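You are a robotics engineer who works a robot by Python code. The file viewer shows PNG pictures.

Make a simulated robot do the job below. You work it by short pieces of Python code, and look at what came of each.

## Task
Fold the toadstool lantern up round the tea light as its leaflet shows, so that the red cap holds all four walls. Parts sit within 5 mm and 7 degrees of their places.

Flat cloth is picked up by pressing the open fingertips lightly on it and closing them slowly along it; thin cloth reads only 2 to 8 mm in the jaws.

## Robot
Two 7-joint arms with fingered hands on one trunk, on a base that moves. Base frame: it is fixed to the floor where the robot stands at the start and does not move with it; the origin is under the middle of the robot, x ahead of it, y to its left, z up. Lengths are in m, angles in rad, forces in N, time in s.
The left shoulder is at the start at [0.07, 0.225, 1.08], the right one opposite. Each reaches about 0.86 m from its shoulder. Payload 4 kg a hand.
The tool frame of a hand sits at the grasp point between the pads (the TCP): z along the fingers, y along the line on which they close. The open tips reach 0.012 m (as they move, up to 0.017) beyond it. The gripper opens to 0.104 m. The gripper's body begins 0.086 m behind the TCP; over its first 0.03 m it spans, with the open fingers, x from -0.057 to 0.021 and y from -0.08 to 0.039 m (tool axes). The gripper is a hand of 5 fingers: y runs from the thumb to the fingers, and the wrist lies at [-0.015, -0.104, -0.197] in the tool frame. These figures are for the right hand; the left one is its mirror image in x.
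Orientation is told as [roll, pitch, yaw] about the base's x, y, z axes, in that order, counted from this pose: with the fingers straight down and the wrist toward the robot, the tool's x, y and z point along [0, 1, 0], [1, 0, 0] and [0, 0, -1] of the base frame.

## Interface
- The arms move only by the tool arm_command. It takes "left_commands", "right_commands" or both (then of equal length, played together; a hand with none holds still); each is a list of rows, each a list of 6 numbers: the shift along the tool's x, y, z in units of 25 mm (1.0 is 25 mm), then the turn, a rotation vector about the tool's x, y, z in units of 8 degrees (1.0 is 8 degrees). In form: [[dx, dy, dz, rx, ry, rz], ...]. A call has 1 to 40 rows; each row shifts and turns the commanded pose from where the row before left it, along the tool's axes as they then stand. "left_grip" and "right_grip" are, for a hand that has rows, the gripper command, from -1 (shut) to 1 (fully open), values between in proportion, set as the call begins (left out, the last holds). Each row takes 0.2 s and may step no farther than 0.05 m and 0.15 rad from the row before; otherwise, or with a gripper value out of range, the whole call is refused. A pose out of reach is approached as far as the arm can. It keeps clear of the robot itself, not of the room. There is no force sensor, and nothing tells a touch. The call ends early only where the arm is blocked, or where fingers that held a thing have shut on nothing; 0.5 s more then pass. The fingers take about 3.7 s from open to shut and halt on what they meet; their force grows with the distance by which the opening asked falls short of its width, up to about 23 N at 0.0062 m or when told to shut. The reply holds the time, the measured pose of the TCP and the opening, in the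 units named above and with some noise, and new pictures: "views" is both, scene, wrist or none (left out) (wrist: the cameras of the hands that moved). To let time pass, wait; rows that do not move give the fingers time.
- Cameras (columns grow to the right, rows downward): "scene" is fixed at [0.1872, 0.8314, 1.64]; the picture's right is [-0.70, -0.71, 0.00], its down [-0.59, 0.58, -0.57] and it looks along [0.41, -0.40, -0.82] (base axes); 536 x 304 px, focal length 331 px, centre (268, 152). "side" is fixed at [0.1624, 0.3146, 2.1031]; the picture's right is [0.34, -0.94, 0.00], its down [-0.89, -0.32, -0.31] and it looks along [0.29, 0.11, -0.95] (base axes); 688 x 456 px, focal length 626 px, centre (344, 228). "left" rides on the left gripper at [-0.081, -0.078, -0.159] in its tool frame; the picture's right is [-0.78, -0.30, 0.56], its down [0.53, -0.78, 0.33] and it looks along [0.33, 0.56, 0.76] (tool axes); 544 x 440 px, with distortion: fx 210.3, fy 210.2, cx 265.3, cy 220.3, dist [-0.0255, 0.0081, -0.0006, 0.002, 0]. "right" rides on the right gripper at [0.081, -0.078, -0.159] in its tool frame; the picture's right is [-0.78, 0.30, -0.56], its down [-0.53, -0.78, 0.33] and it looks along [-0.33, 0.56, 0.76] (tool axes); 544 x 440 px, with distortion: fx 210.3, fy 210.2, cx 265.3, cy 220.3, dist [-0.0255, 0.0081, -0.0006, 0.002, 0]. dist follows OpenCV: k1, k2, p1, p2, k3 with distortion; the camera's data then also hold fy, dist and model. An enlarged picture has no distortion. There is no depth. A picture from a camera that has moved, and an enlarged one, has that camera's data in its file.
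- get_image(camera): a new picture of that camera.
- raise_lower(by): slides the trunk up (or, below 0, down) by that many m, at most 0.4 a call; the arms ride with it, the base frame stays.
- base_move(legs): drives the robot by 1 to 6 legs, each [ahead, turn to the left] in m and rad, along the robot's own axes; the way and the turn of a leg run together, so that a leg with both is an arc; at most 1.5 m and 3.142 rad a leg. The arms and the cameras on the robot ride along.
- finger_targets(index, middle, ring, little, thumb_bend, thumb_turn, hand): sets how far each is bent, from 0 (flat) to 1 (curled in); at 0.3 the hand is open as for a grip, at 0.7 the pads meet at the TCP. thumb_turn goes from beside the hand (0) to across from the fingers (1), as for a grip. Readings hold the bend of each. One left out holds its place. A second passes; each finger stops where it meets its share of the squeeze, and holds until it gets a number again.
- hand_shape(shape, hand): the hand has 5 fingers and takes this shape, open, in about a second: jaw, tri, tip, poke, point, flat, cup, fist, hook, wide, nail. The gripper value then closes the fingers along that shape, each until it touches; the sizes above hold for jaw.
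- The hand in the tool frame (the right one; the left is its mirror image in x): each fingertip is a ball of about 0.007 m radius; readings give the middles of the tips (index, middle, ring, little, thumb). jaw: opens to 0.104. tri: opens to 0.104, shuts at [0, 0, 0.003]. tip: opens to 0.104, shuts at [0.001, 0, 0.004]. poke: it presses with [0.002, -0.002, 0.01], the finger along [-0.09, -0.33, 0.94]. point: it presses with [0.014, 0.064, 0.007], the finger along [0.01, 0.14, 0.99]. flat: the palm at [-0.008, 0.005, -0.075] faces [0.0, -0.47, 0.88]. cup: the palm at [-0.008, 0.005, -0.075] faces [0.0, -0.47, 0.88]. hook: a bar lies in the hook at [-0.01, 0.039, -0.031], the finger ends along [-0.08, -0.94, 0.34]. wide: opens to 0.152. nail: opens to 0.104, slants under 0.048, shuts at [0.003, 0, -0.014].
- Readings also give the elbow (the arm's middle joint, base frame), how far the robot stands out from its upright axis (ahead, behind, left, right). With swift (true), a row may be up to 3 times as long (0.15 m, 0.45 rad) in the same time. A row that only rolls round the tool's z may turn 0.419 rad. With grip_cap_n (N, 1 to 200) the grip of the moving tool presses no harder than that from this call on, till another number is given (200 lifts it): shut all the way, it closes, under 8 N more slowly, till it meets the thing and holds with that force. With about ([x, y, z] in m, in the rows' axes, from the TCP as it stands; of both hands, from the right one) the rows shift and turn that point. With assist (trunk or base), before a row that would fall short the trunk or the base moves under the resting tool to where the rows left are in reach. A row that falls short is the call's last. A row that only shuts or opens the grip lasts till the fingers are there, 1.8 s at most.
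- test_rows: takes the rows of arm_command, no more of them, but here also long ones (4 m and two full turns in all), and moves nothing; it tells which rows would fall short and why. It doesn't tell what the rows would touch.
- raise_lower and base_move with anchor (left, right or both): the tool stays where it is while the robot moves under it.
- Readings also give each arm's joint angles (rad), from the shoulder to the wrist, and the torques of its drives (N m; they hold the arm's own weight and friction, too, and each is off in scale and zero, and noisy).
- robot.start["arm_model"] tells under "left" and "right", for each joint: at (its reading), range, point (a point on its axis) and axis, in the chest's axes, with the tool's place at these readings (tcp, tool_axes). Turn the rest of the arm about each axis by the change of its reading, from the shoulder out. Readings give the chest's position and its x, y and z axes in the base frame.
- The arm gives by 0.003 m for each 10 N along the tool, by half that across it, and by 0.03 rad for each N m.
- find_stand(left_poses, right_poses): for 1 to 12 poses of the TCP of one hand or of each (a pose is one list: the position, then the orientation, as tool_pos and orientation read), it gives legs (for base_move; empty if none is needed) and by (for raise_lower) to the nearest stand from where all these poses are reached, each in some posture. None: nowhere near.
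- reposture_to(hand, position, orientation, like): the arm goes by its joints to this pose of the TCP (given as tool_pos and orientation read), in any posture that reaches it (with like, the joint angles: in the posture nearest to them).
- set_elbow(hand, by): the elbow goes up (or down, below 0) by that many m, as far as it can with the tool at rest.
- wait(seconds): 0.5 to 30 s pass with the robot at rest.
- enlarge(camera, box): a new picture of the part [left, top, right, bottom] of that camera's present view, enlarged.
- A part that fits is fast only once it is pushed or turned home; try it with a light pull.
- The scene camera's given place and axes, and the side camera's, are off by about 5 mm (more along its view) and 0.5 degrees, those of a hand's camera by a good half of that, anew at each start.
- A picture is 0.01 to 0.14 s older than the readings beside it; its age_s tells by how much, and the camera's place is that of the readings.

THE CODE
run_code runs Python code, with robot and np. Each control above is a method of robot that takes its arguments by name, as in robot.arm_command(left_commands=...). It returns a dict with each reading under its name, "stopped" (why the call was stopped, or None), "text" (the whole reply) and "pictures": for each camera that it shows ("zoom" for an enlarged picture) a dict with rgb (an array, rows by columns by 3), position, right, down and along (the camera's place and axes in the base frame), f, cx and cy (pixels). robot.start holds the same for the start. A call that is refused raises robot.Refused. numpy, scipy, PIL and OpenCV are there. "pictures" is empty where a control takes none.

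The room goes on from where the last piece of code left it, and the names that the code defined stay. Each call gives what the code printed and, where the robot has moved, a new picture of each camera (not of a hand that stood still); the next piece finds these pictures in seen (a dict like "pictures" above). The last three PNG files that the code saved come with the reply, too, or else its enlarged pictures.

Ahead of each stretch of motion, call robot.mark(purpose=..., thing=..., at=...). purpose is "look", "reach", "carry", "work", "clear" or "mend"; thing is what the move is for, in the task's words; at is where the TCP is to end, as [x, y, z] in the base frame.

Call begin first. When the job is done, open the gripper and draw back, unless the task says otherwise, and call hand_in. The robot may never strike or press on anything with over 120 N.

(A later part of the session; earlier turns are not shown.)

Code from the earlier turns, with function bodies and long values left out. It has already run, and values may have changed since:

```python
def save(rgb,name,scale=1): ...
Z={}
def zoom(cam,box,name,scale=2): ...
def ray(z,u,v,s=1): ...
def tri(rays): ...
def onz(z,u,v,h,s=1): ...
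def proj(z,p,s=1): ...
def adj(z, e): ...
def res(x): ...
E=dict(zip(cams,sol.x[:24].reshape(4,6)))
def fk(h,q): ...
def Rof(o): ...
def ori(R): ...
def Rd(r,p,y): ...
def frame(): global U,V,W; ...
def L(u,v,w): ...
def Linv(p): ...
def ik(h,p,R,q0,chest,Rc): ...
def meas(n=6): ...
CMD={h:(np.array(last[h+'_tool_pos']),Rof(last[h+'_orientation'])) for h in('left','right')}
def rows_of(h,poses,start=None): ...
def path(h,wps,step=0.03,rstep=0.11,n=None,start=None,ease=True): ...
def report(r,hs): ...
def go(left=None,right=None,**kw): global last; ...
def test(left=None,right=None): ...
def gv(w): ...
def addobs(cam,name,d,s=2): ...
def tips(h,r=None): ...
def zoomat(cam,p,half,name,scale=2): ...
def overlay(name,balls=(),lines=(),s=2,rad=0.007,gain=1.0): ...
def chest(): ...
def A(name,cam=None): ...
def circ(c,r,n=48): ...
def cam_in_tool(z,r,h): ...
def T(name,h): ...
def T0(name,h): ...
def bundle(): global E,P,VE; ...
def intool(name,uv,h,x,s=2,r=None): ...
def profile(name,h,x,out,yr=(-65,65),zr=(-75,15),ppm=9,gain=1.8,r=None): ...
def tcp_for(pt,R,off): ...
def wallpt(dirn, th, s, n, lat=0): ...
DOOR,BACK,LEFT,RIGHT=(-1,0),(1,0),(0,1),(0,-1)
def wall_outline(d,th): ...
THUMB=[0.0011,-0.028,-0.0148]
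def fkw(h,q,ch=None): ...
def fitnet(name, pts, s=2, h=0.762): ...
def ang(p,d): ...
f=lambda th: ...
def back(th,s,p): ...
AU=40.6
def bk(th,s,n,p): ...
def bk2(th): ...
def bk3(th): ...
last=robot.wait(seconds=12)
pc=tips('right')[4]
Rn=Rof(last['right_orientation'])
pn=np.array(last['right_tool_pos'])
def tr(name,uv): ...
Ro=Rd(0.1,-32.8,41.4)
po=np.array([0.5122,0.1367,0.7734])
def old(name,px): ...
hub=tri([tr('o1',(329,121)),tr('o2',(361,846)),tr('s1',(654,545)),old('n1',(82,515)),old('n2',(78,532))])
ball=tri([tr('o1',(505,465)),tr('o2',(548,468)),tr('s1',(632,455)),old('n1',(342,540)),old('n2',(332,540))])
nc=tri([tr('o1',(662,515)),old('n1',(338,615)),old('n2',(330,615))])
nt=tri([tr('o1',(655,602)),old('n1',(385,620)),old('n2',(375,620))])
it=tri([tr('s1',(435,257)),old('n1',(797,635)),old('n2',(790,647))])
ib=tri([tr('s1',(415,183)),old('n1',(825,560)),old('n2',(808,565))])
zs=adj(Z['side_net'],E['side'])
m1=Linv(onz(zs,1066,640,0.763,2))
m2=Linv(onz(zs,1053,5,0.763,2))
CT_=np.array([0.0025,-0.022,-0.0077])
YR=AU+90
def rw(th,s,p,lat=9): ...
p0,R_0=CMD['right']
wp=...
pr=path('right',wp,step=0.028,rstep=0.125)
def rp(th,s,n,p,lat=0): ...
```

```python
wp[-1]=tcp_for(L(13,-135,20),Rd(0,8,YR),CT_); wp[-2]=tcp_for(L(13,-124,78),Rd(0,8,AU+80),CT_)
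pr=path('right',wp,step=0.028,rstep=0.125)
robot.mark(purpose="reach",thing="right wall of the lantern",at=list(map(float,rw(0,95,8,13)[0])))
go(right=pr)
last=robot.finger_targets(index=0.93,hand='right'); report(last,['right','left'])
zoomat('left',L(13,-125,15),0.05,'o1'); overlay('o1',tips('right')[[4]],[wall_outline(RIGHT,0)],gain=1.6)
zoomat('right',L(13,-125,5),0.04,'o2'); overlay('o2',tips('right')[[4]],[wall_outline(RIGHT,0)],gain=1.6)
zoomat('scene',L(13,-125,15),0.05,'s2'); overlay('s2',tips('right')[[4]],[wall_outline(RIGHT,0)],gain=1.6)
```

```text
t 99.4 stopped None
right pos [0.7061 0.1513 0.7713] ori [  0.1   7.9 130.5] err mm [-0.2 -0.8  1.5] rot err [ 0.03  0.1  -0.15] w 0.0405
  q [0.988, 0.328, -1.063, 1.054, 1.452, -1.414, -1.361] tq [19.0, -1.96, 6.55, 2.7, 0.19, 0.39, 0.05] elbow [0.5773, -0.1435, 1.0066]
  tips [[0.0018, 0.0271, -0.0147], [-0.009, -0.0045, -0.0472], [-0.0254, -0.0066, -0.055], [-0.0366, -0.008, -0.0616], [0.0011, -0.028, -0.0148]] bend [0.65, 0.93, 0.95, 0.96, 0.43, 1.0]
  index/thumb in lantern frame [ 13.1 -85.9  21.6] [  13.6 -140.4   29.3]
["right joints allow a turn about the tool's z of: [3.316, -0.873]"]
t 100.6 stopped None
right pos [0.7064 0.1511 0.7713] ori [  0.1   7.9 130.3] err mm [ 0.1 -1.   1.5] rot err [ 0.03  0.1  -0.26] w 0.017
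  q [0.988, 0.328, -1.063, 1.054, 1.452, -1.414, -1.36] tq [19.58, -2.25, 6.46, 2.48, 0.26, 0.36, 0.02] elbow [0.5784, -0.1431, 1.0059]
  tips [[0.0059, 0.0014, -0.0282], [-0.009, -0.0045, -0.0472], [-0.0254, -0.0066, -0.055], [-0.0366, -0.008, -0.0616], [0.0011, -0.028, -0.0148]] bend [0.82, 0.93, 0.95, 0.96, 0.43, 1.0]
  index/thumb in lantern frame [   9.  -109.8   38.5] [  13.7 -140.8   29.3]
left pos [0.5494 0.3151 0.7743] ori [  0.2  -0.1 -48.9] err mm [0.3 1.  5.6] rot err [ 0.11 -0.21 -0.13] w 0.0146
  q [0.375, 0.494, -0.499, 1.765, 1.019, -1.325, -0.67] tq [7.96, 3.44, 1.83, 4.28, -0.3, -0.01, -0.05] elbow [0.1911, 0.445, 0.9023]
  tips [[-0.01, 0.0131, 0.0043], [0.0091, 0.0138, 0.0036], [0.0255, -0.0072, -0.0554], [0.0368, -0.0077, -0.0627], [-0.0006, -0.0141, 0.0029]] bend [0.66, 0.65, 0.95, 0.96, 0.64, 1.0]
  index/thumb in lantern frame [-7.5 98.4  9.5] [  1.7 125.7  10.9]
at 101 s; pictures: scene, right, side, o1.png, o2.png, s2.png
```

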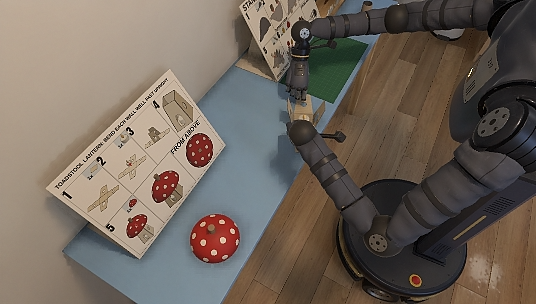

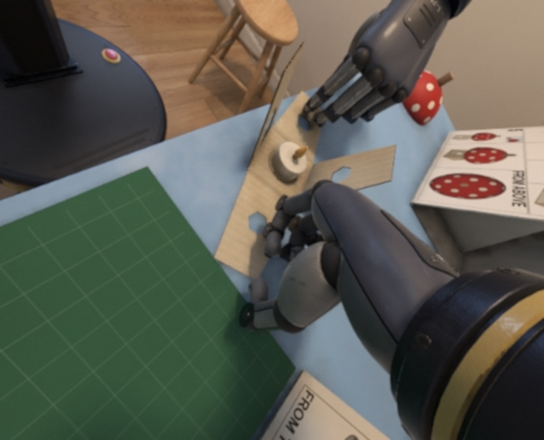

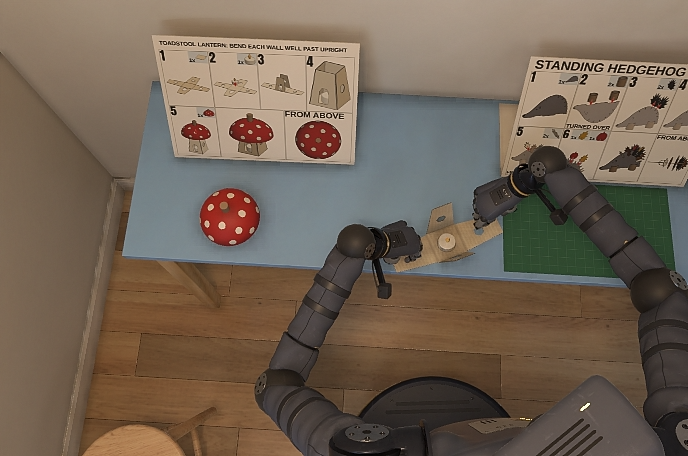

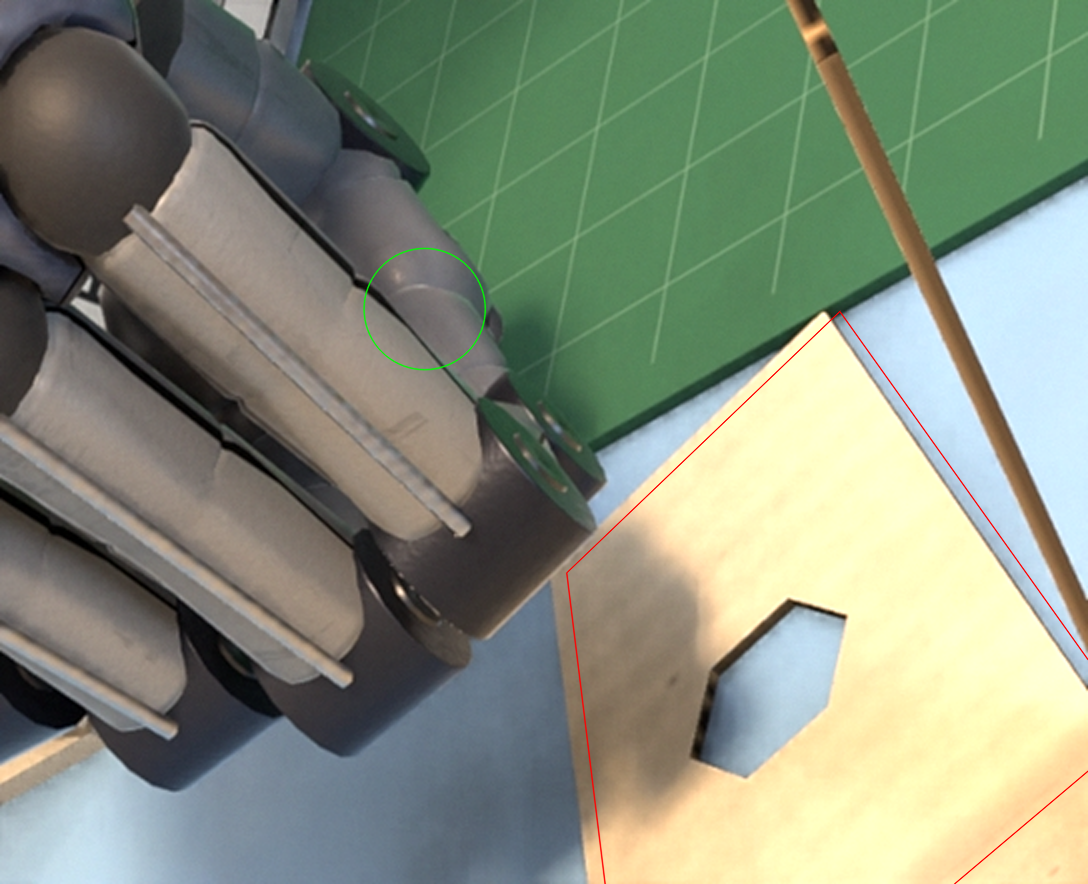

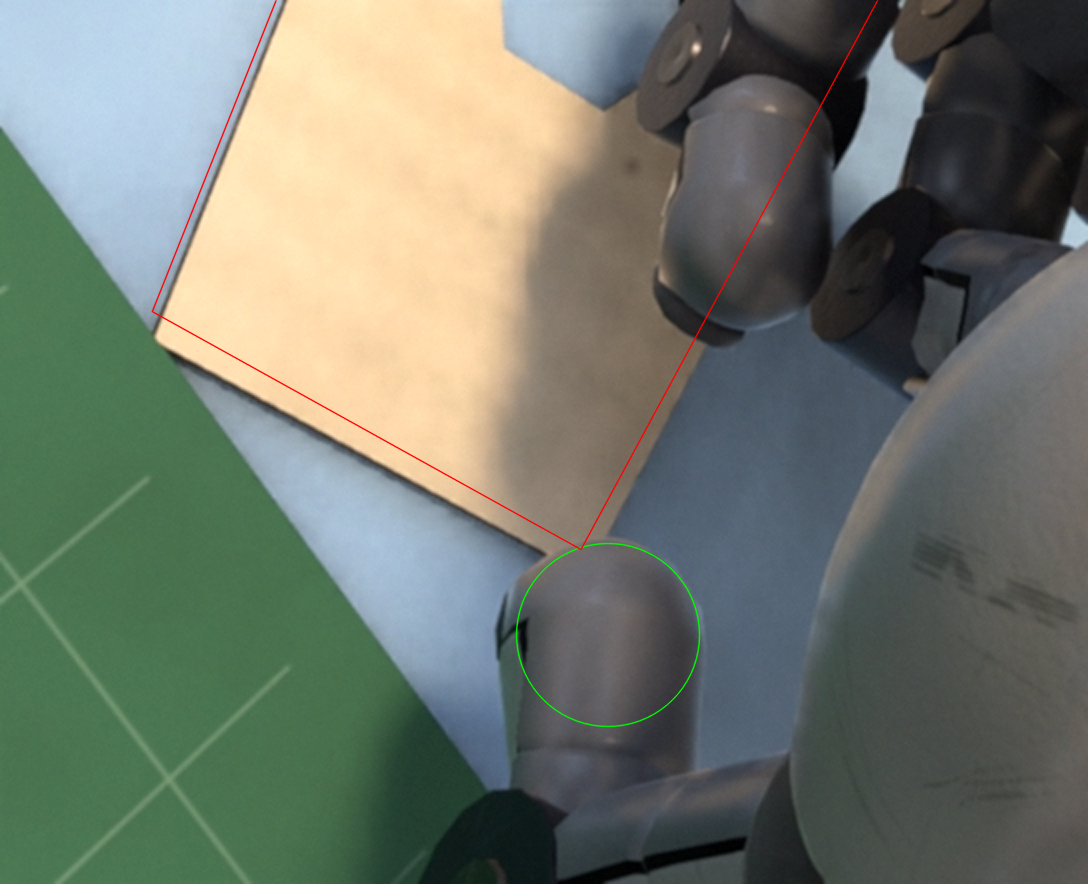

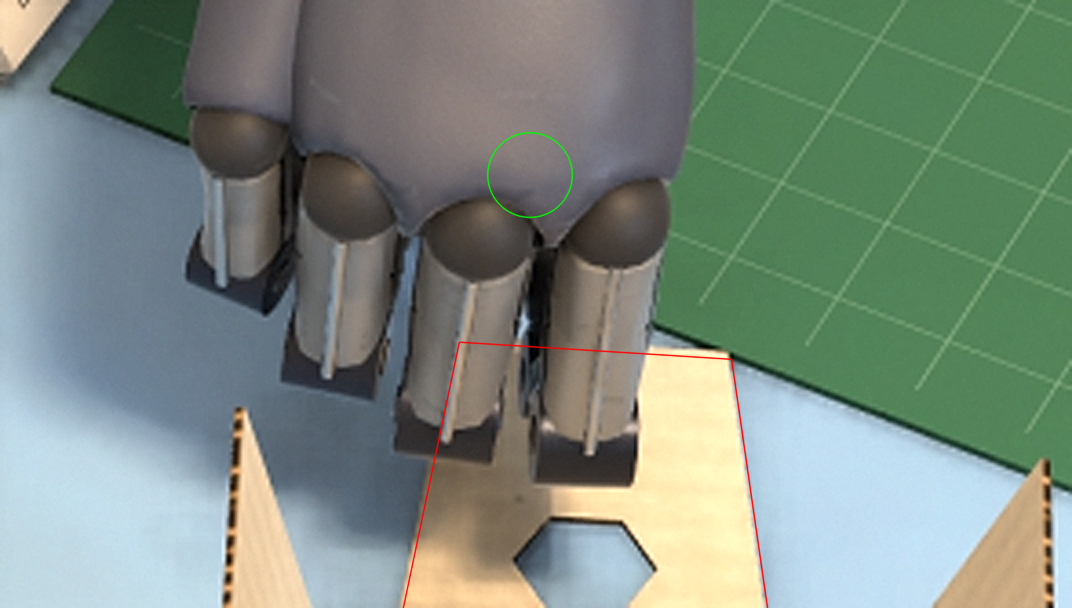

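```python
Rr_=Rd(0,8,YR)
pr=[tcp_for(L(13,v,w),Rr_,CT_) for v,w in ((-135,14),(-135,7),(-135,2),(-134.3,-1.2),(-132.8,-2.0),(-130.8,-2.0),(-129,-2.0),(-128,-2.0))]
robot.mark(purpose="work",thing="right wall of the lantern",at=list(map(float,rw(75,92,19,13)[0])))
go(right=pr)
zoomat('right',L(13,-125,5),0.04,'o1'); overlay('o1',tips('right')[[4]],[wall_outline(RIGHT,0)],gain=1.6)
go(right=[tcp_for(L(13,v,w),Rr_,CT_) for v,w in ((-127.8,0.5),(-127.5,4),(-127,8),(-126.4,12))])
zoomat('right',L(13,-125,10),0.04,'o2'); overlay('o2',tips('right')[[4]],[wall_outline(RIGHT,0),wall_outline(RIGHT,7)],gain=1.6)
zoomat('left',L(0,-50,10),0.07,'o3'); overlay('o3',lines=[wall_outline(RIGHT,0),wall_outline(LEFT,0)],gain=1.3)
```

```text
t 102.7 stopped None
right pos [0.7026 0.156  0.7492] ori [  0.    8.  130.4] err mm [ 0.8 -1.4  1.4] rot err [-0.02 -0.01 -0.19] w 0.0194
  q [0.977, 0.302, -1.101, 1.004, 1.457, -1.361, -1.386] tq [17.82, -5.29, 5.35, 3.09, 0.69, 0.49, 0.06] elbow [0.5741, -0.1329, 0.9969]
  tips [[0.0039, -0.0142, -0.0444], [-0.009, -0.0045, -0.0472], [-0.0254, -0.0066, -0.055], [-0.0366, -0.008, -0.0616], [0.0007, -0.0298, -0.015]] bend [0.93, 0.93, 0.95, 0.96, 0.42, 1.0]
  index/thumb in lantern frame [  11.3 -116.8   34.6] [  14.4 -136.3    7.7]
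["right joints allow a turn about the tool's z of: [3.316, -0.698]"]
t 104.0 stopped None
right pos [0.7004 0.1567 0.7609] ori [  0.    7.9 130.5] err mm [-0.3 -1.9 -0.9] rot err [ 0.07  0.06 -0.08] w 0.0198
  q [0.986, 0.314, -1.096, 1.037, 1.461, -1.379, -1.361] tq [19.22, -4.46, 6.43, 2.82, 0.63, 0.38, 0.03] elbow [0.5768, -0.1396, 1.0032]
  tips [[0.0039, -0.0142, -0.0444], [-0.009, -0.0045, -0.0472], [-0.0254, -0.0066, -0.055], [-0.0366, -0.008, -0.0616], [0.001, -0.0289, -0.0144]] bend [0.93, 0.93, 0.95, 0.96, 0.42, 1.0]
  index/thumb in lantern frame [  10.1 -114.9   46.3] [  12.9 -133.6   18.6]
["right joints allow a turn about the tool's z of: [3.316, -0.873]"]
at 104 s; pictures: scene, right, side, o1.png, o2.png, o3.png
```

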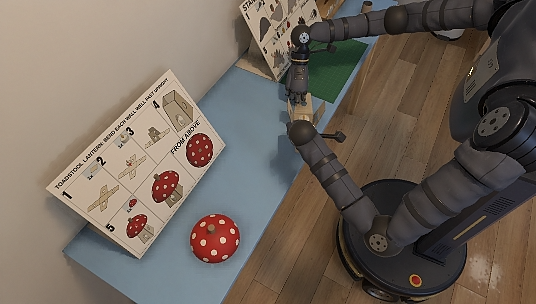

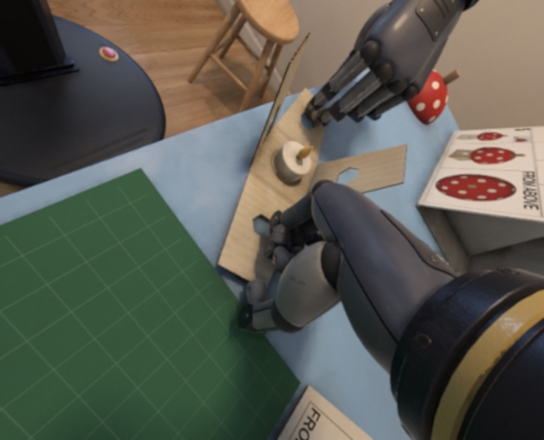

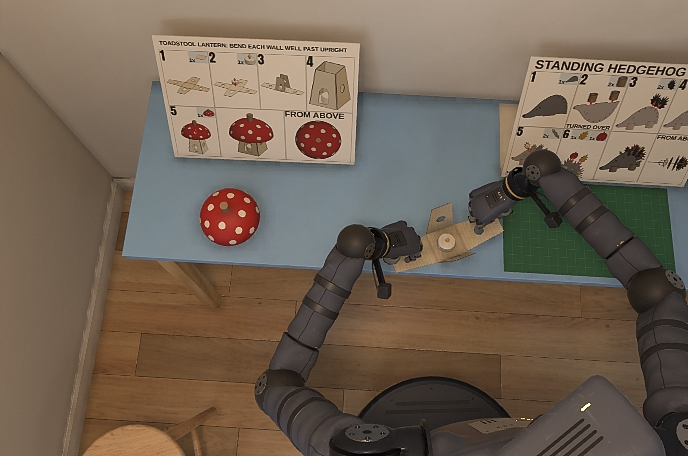

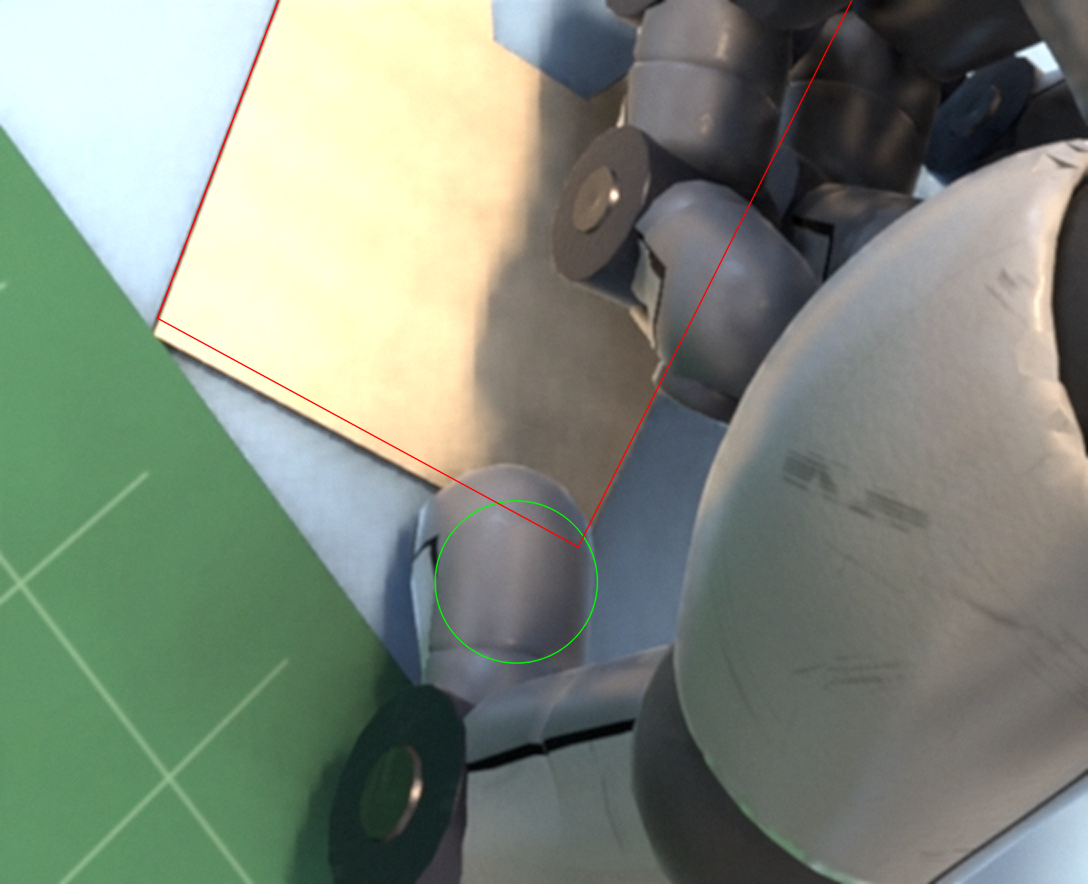

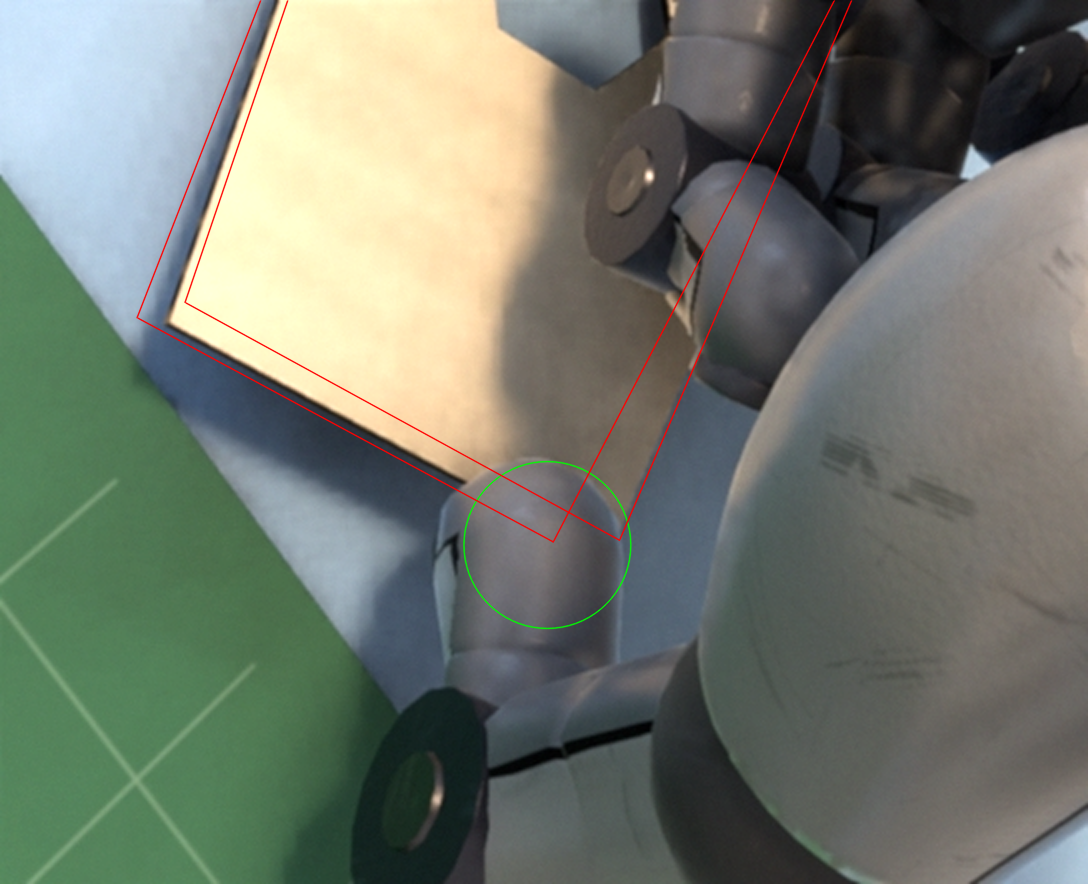

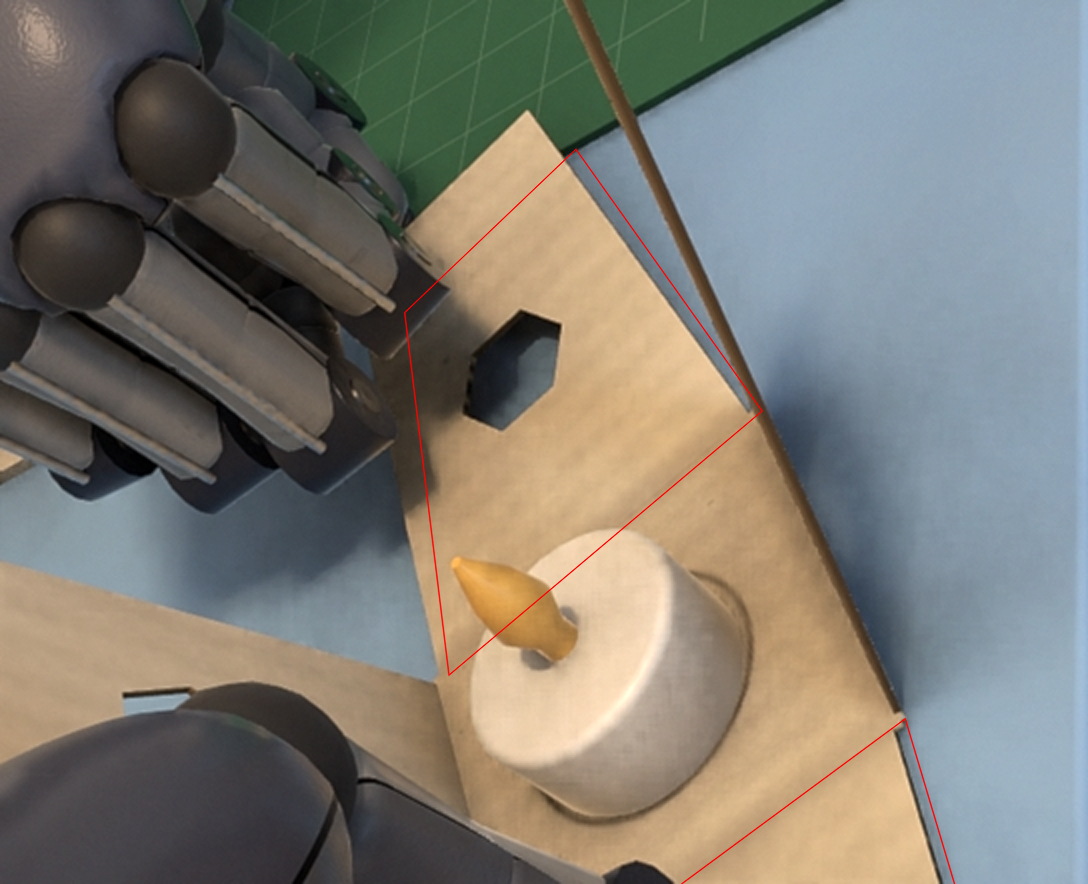

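```python
th0,s0,q=ang(CMD['right'][0]+CMD['right'][1]@CT_,RIGHT); print(th0,s0,q)
pr=[rw(th,s0-0.025*(th-th0),8+max(0,th-20)*0.15,13) for th in (11,17,24,31,38,45,52,59,65,70)]
go(right=pr)
zoomat('right',L(0,-50,50),0.07,'o2'); overlay('o2',tips('right')[[4]],[wall_outline(RIGHT,70)],gain=1.4)
zoomat('left',L(0,-40,45),0.09,'o3'); overlay('o3',lines=[wall_outline(RIGHT,70),wall_outline(LEFT,0)],gain=1.3)
```

```text
7.0 92.6 [  13.  -126.4   12. ]
t 106.5 stopped None
right pos [0.6615 0.2044 0.836 ] ori [  0.2  15.4 130.5] err mm [-0.7  0.8  2.5] rot err [-0.04  0.18 -0.18] w 0.019
  q [1.093, 0.244, -1.143, 1.237, 1.36, -1.487, -1.038] tq [18.03, -4.19, 6.39, 1.91, 0.19, 0.6, -0.02] elbow [0.5889, -0.106, 1.0319]
  tips [[0.0039, -0.0142, -0.0444], [-0.009, -0.0045, -0.0472], [-0.0254, -0.0066, -0.055], [-0.0366, -0.008, -0.0616], [0.0016, -0.0296, -0.0158]] bend [0.93, 0.93, 0.95, 0.96, 0.42, 1.0]
  index/thumb in lantern frame [ 11.7 -47.3 122.1] [ 13.9 -69.7  98.6]
["right joints allow a turn about the tool's z of: [2.443, -1.222]"]
at 106 s; pictures: scene, right, side, o2.png, o3.png
```

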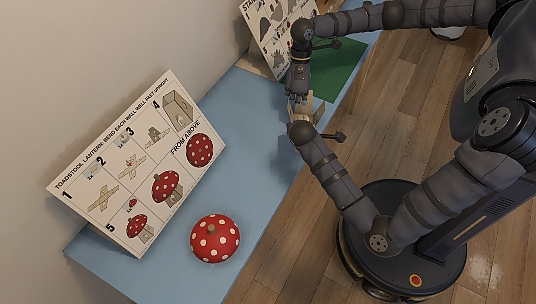

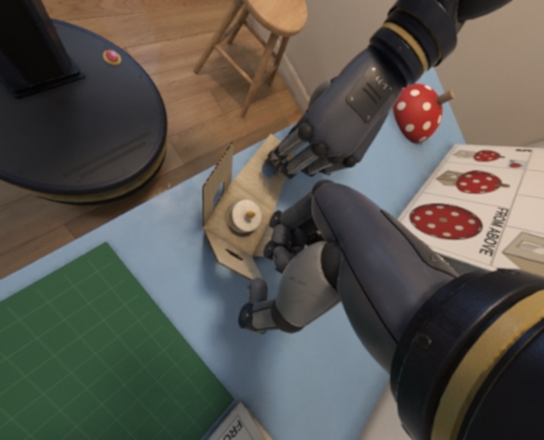

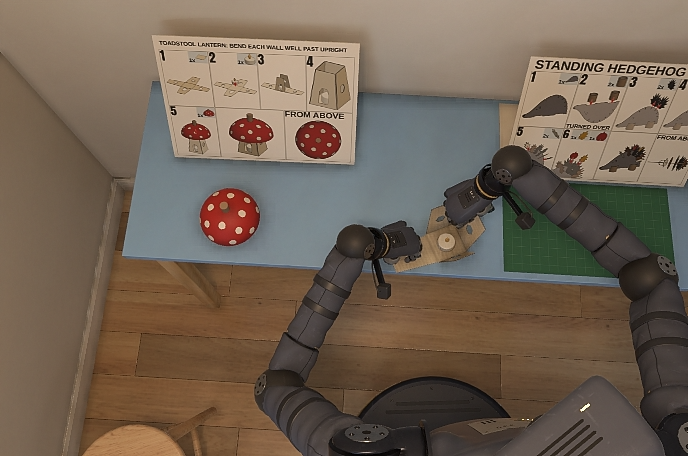

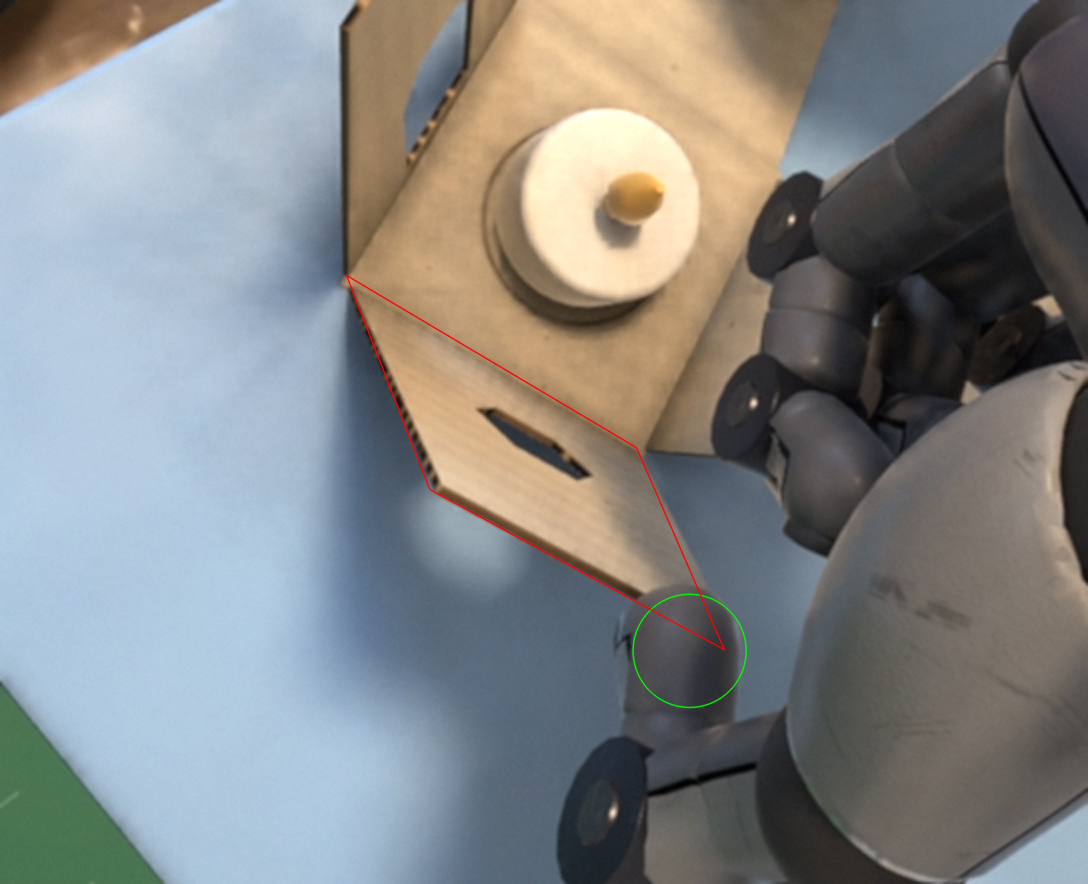

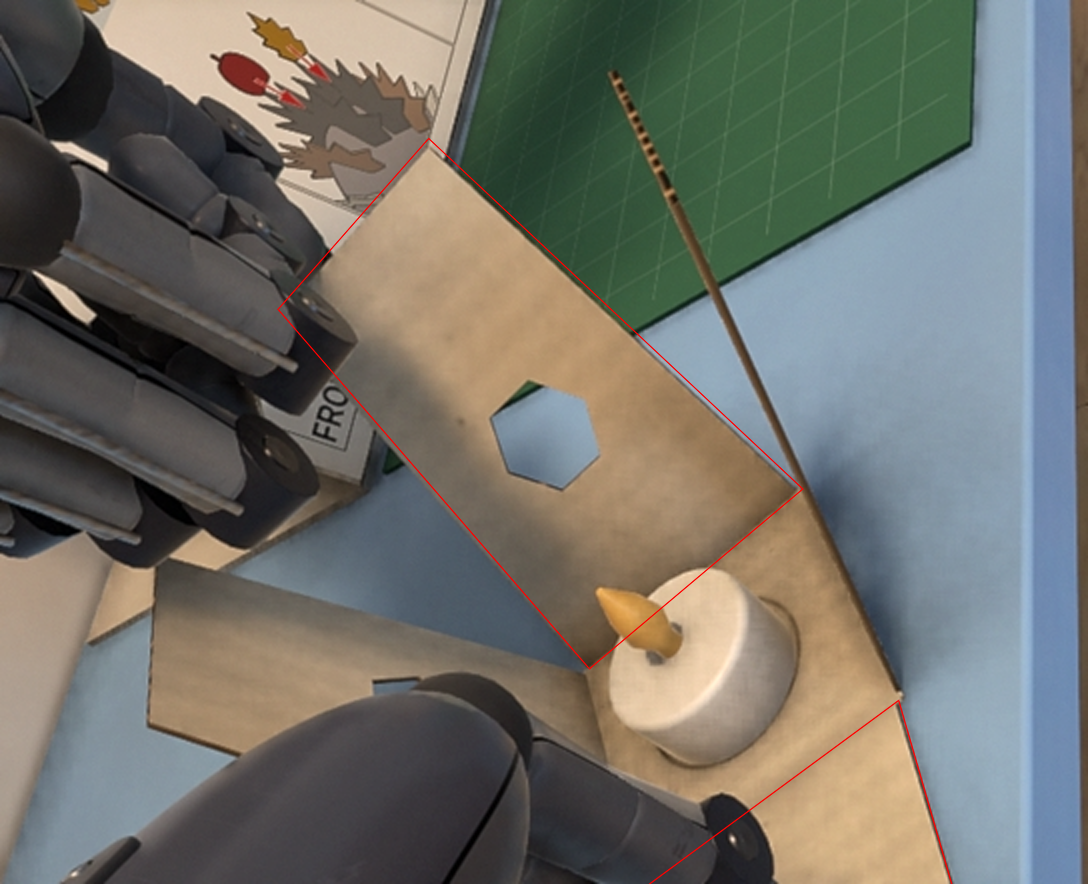

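```python
pr=[rw(66,91.3,14,13),rw(58,91.6,11,13),rw(50,92,8,13),rw(45,93,6,13),rw(43,99,3,12),rp(39,108.5,0,-3,8),rp(35,109,3,-9,3)]
go(right=pr)
zoomat('right',L(0,-80,40),0.07,'o2'); overlay('o2',tips('right')[[4]],[wall_outline(RIGHT,35)],gain=1.4)
zoomat('left',L(0,-60,35),0.09,'o3'); overlay('o3',lines=[wall_outline(RIGHT,35),wall_outline(LEFT,0)],gain=1.3)
```

```text
t 108.3 stopped None
right pos [0.6862 0.1595 0.811 ] ori [  0.2  -9.1 130.7] err mm [ 0.7  0.6 -0.1] rot err [-0.03  0.2   0.12] w 0.0188
  q [0.937, 0.365, -0.915, 1.065, 1.674, -1.471, -1.45] tq [19.51, -2.34, 5.77, 2.88, 0.37, 0.31, 0.05] elbow [0.5747, -0.1612, 0.9962]
  tips [[0.0039, -0.0142, -0.0444], [-0.009, -0.0045, -0.0472], [-0.0254, -0.0066, -0.055], [-0.0366, -0.008, -0.0616], [0.0008, -0.028, -0.0154]] bend [0.93, 0.93, 0.95, 0.96, 0.43, 1.0]
  index/thumb in lantern frame [   1.3 -116.6   92.1] [   4.3 -125.7   61.3]
["right joints allow a turn about the tool's z of: [2.967, -1.571]"]
at 108 s; pictures: scene, right, side, o2.png, o3.png
```

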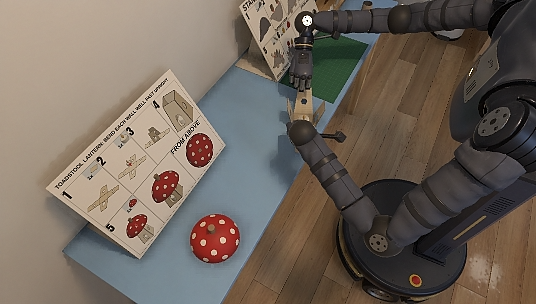

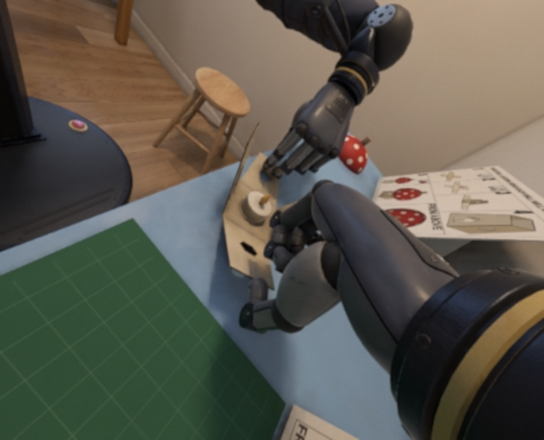

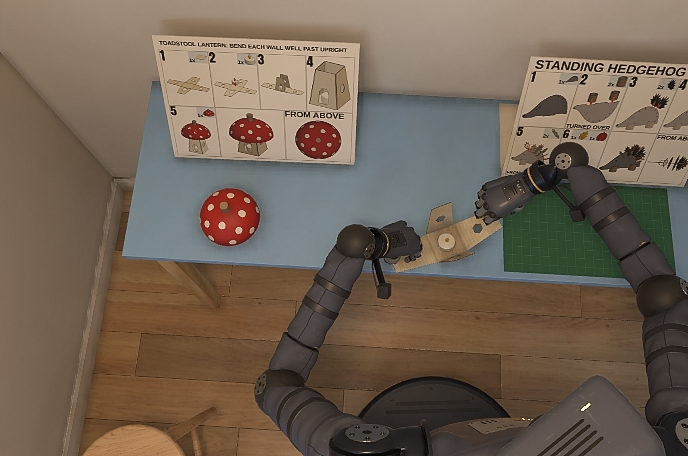

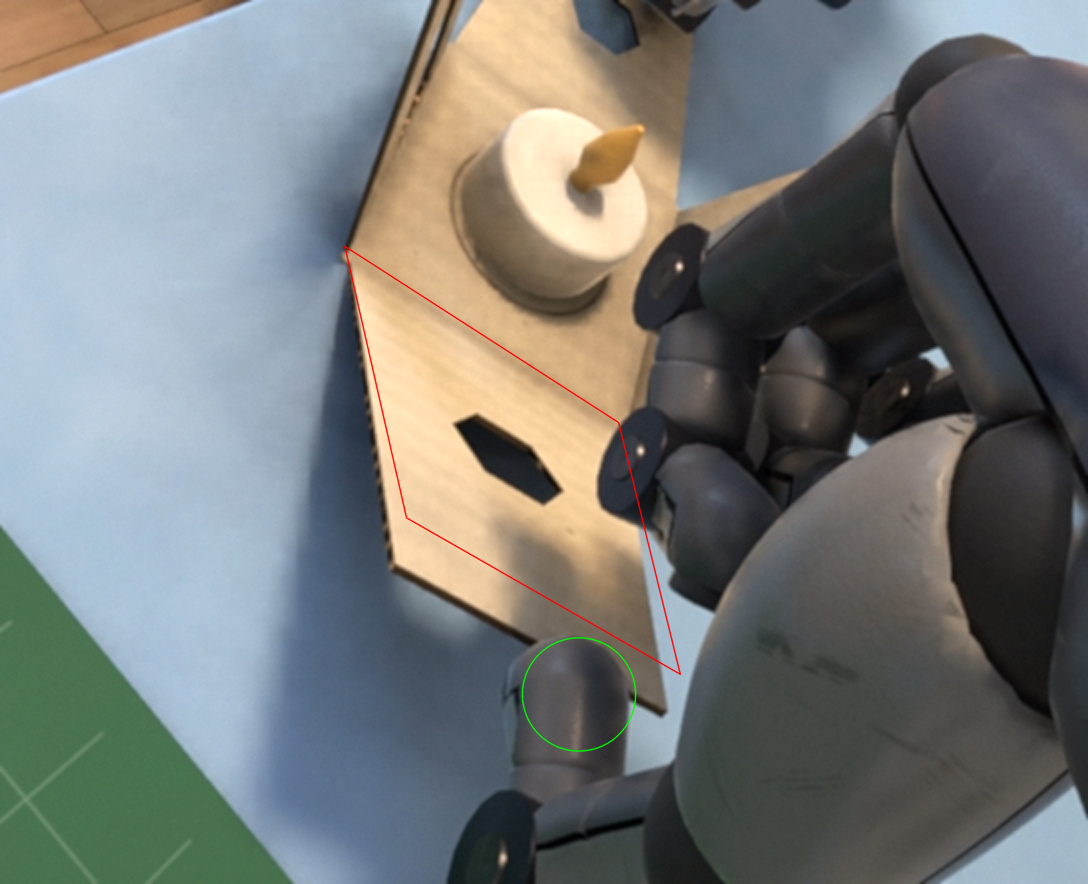

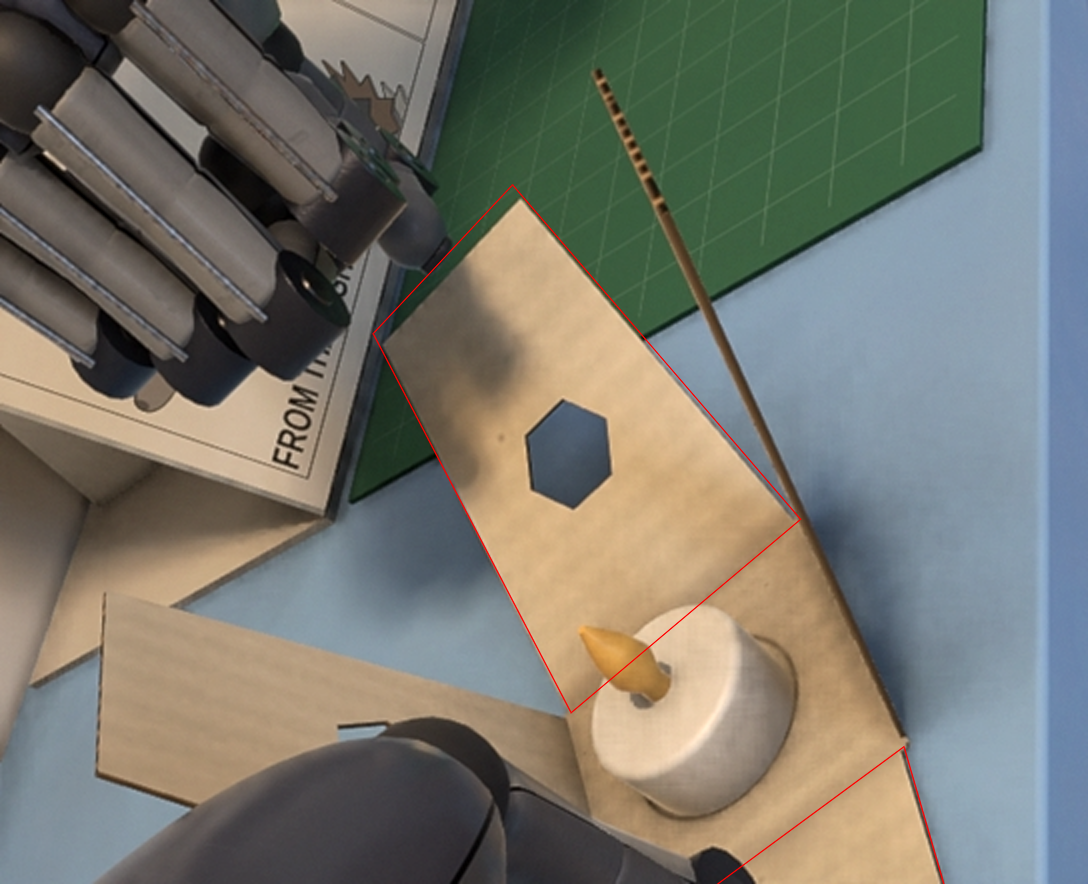

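```python
a1=ang(tri([ray(A('o2'),393,565,2),ray(A('o3'),521,198,2)])[0],RIGHT); print(a1); tr0=a1[0]
def rp2(th): return rp(th,94-(th-tr0)*0.195,np.interp(th,[70,115],[8.7,9.8]),np.interp(th,[30,60,90,129],[-15,-22,-33,-42]),1)
app=path('right',[rp(tr0,109,8,-14,1),rp(tr0,96,11,-15,1)],n=5)
go(right=app+[rp2(th) for th in (tr0+1,38,47,56,62)])
zoomat('right',L(0,-50,50),0.07,'o2'); overlay('o2',tips('right')[[4]],[wall_outline(RIGHT,62)],gain=1.4)
zoomat('left',L(0,-40,45),0.09,'o3'); overlay('o3',lines=[wall_outline(RIGHT,62),wall_outline(LEFT,0)],gain=1.3)
```

```text
(31.3, 96.3, array([ -21. , -116.8,   50.8]))
t 110.5 stopped None
right pos [0.6553 0.1908 0.833 ] ori [  0.3 -22.6 130.6] err mm [-0.3  0.1  1. ] rot err [-0.29  0.1   0.14] w 0.0188
  q [0.887, 0.33, -0.846, 1.052, 1.833, -1.468, -1.484] tq [18.3, -2.04, 6.03, 3.06, 0.55, 0.37, 0.04] elbow [0.5627, -0.1524, 0.9809]
  tips [[0.0039, -0.0142, -0.0444], [-0.009, -0.0045, -0.0472], [-0.0254, -0.0066, -0.055], [-0.0366, -0.008, -0.0616], [0.0008, -0.028, -0.0154]] bend [0.93, 0.93, 0.95, 0.96, 0.43, 1.0]
  index/thumb in lantern frame [ -1.7 -81.9 108.1] [  1.2 -83.5  76. ]
["right joints allow a turn about the tool's z of: [4.189, -1.571]"]
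at 111 s; pictures: scene, right, side, o2.png, o3.png
```

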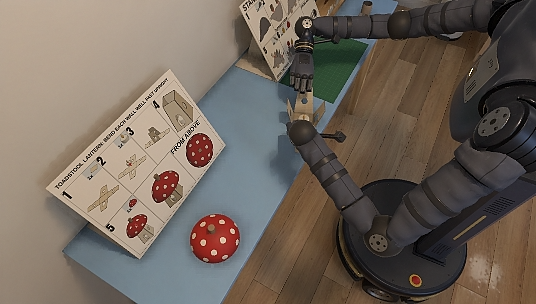

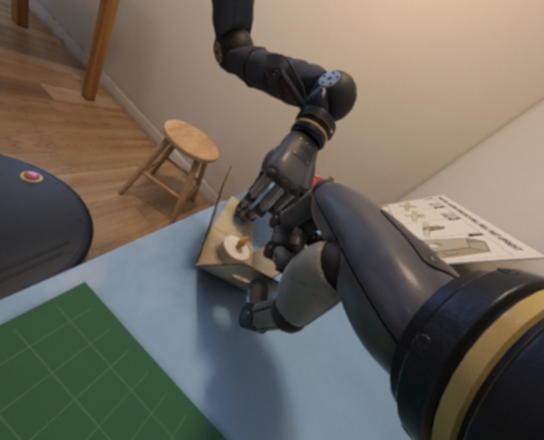

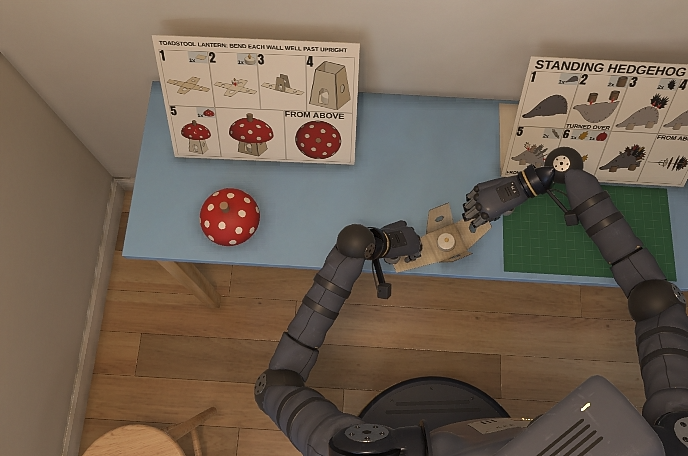

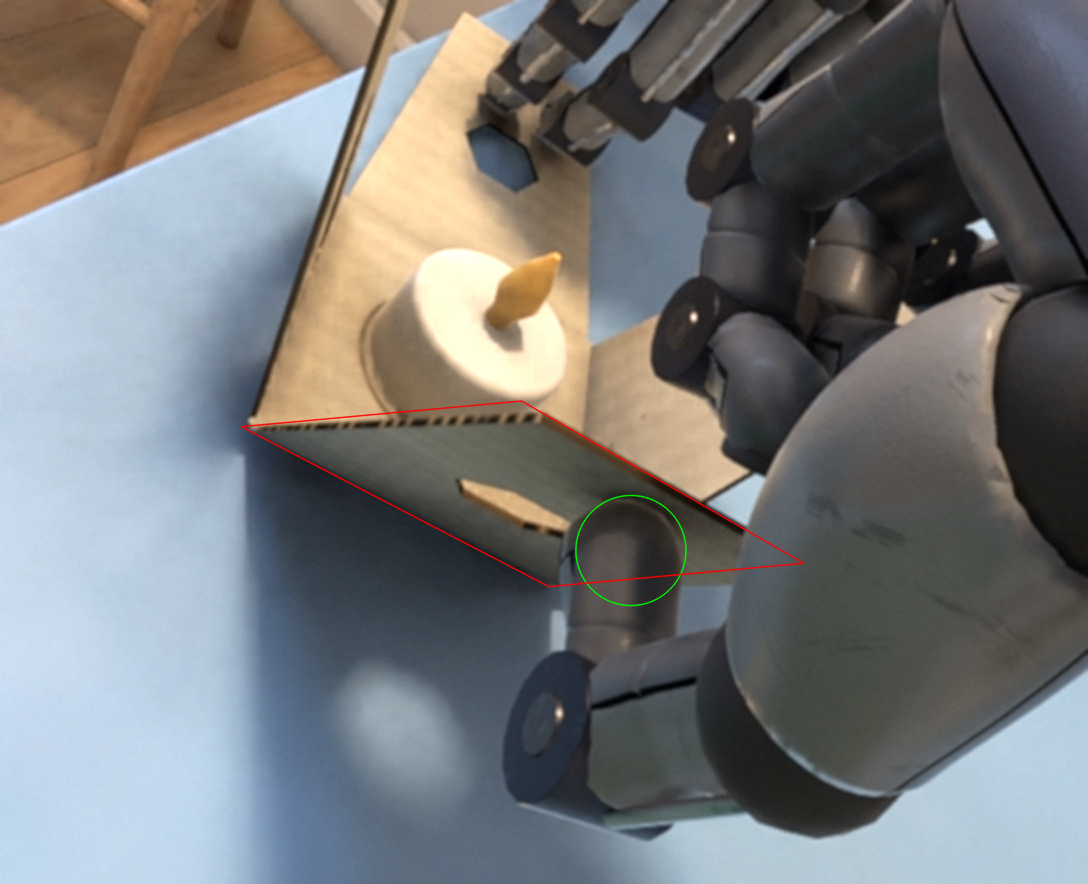

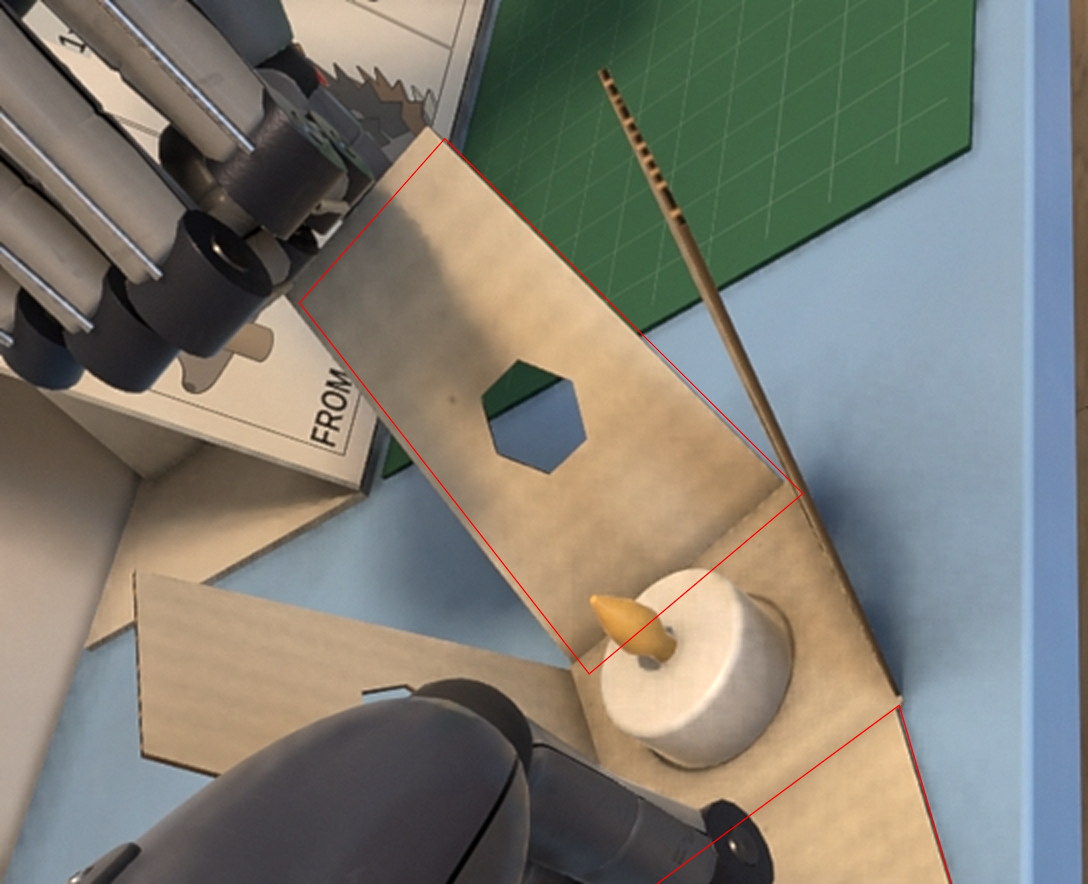

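```python
def rp3(th): return rp(th,np.interp(th,[62,80,100,131],[88,82,78,73]),np.interp(th,[70,115],[8.7,9.3]),np.interp(th,[30,60,90,129],[-15,-22,-33,-42]),1)
go(right=[rp3(th) for th in (68,78,89,100,111,120,126,129.5,130.5)])
zoomat('right',L(0,-10,40),0.07,'o2'); overlay('o2',tips('right')[[4]],[wall_outline(RIGHT,130)],gain=1.4)
zoomat('left',L(0,-10,45),0.08,'o3'); overlay('o3',lines=[wall_outline(RIGHT,130),wall_outline(LEFT,0)],gain=1.3)
```

```text
t 112.5 stopped None
right pos [0.5984 0.2574 0.8305] ori [ -0.1 -41.9 130.3] err mm [ 0.4 -0.6 -0.1] rot err [-0.03 -0.14 -0.33] w 0.0185
  q [0.761, 0.171, -0.737, 0.948, 1.976, -1.438, -1.616] tq [17.53, -3.45, 4.09, 3.88, 0.61, 0.29, 0.02] elbow [0.5272, -0.1123, 0.9469]
  tips [[0.0039, -0.0142, -0.0444], [-0.009, -0.0045, -0.0472], [-0.0254, -0.0066, -0.055], [-0.0366, -0.008, -0.0616], [0.0008, -0.028, -0.0154]] bend [0.93, 0.93, 0.95, 0.96, 0.43, 1.0]
  index/thumb in lantern frame [-2.1 -4.3 93.6] [ 1.1  4.8 62.8]
["right joints allow a turn about the tool's z of: [4.363, -1.222]"]
at 113 s; pictures: scene, right, side, o2.png, o3.png
```

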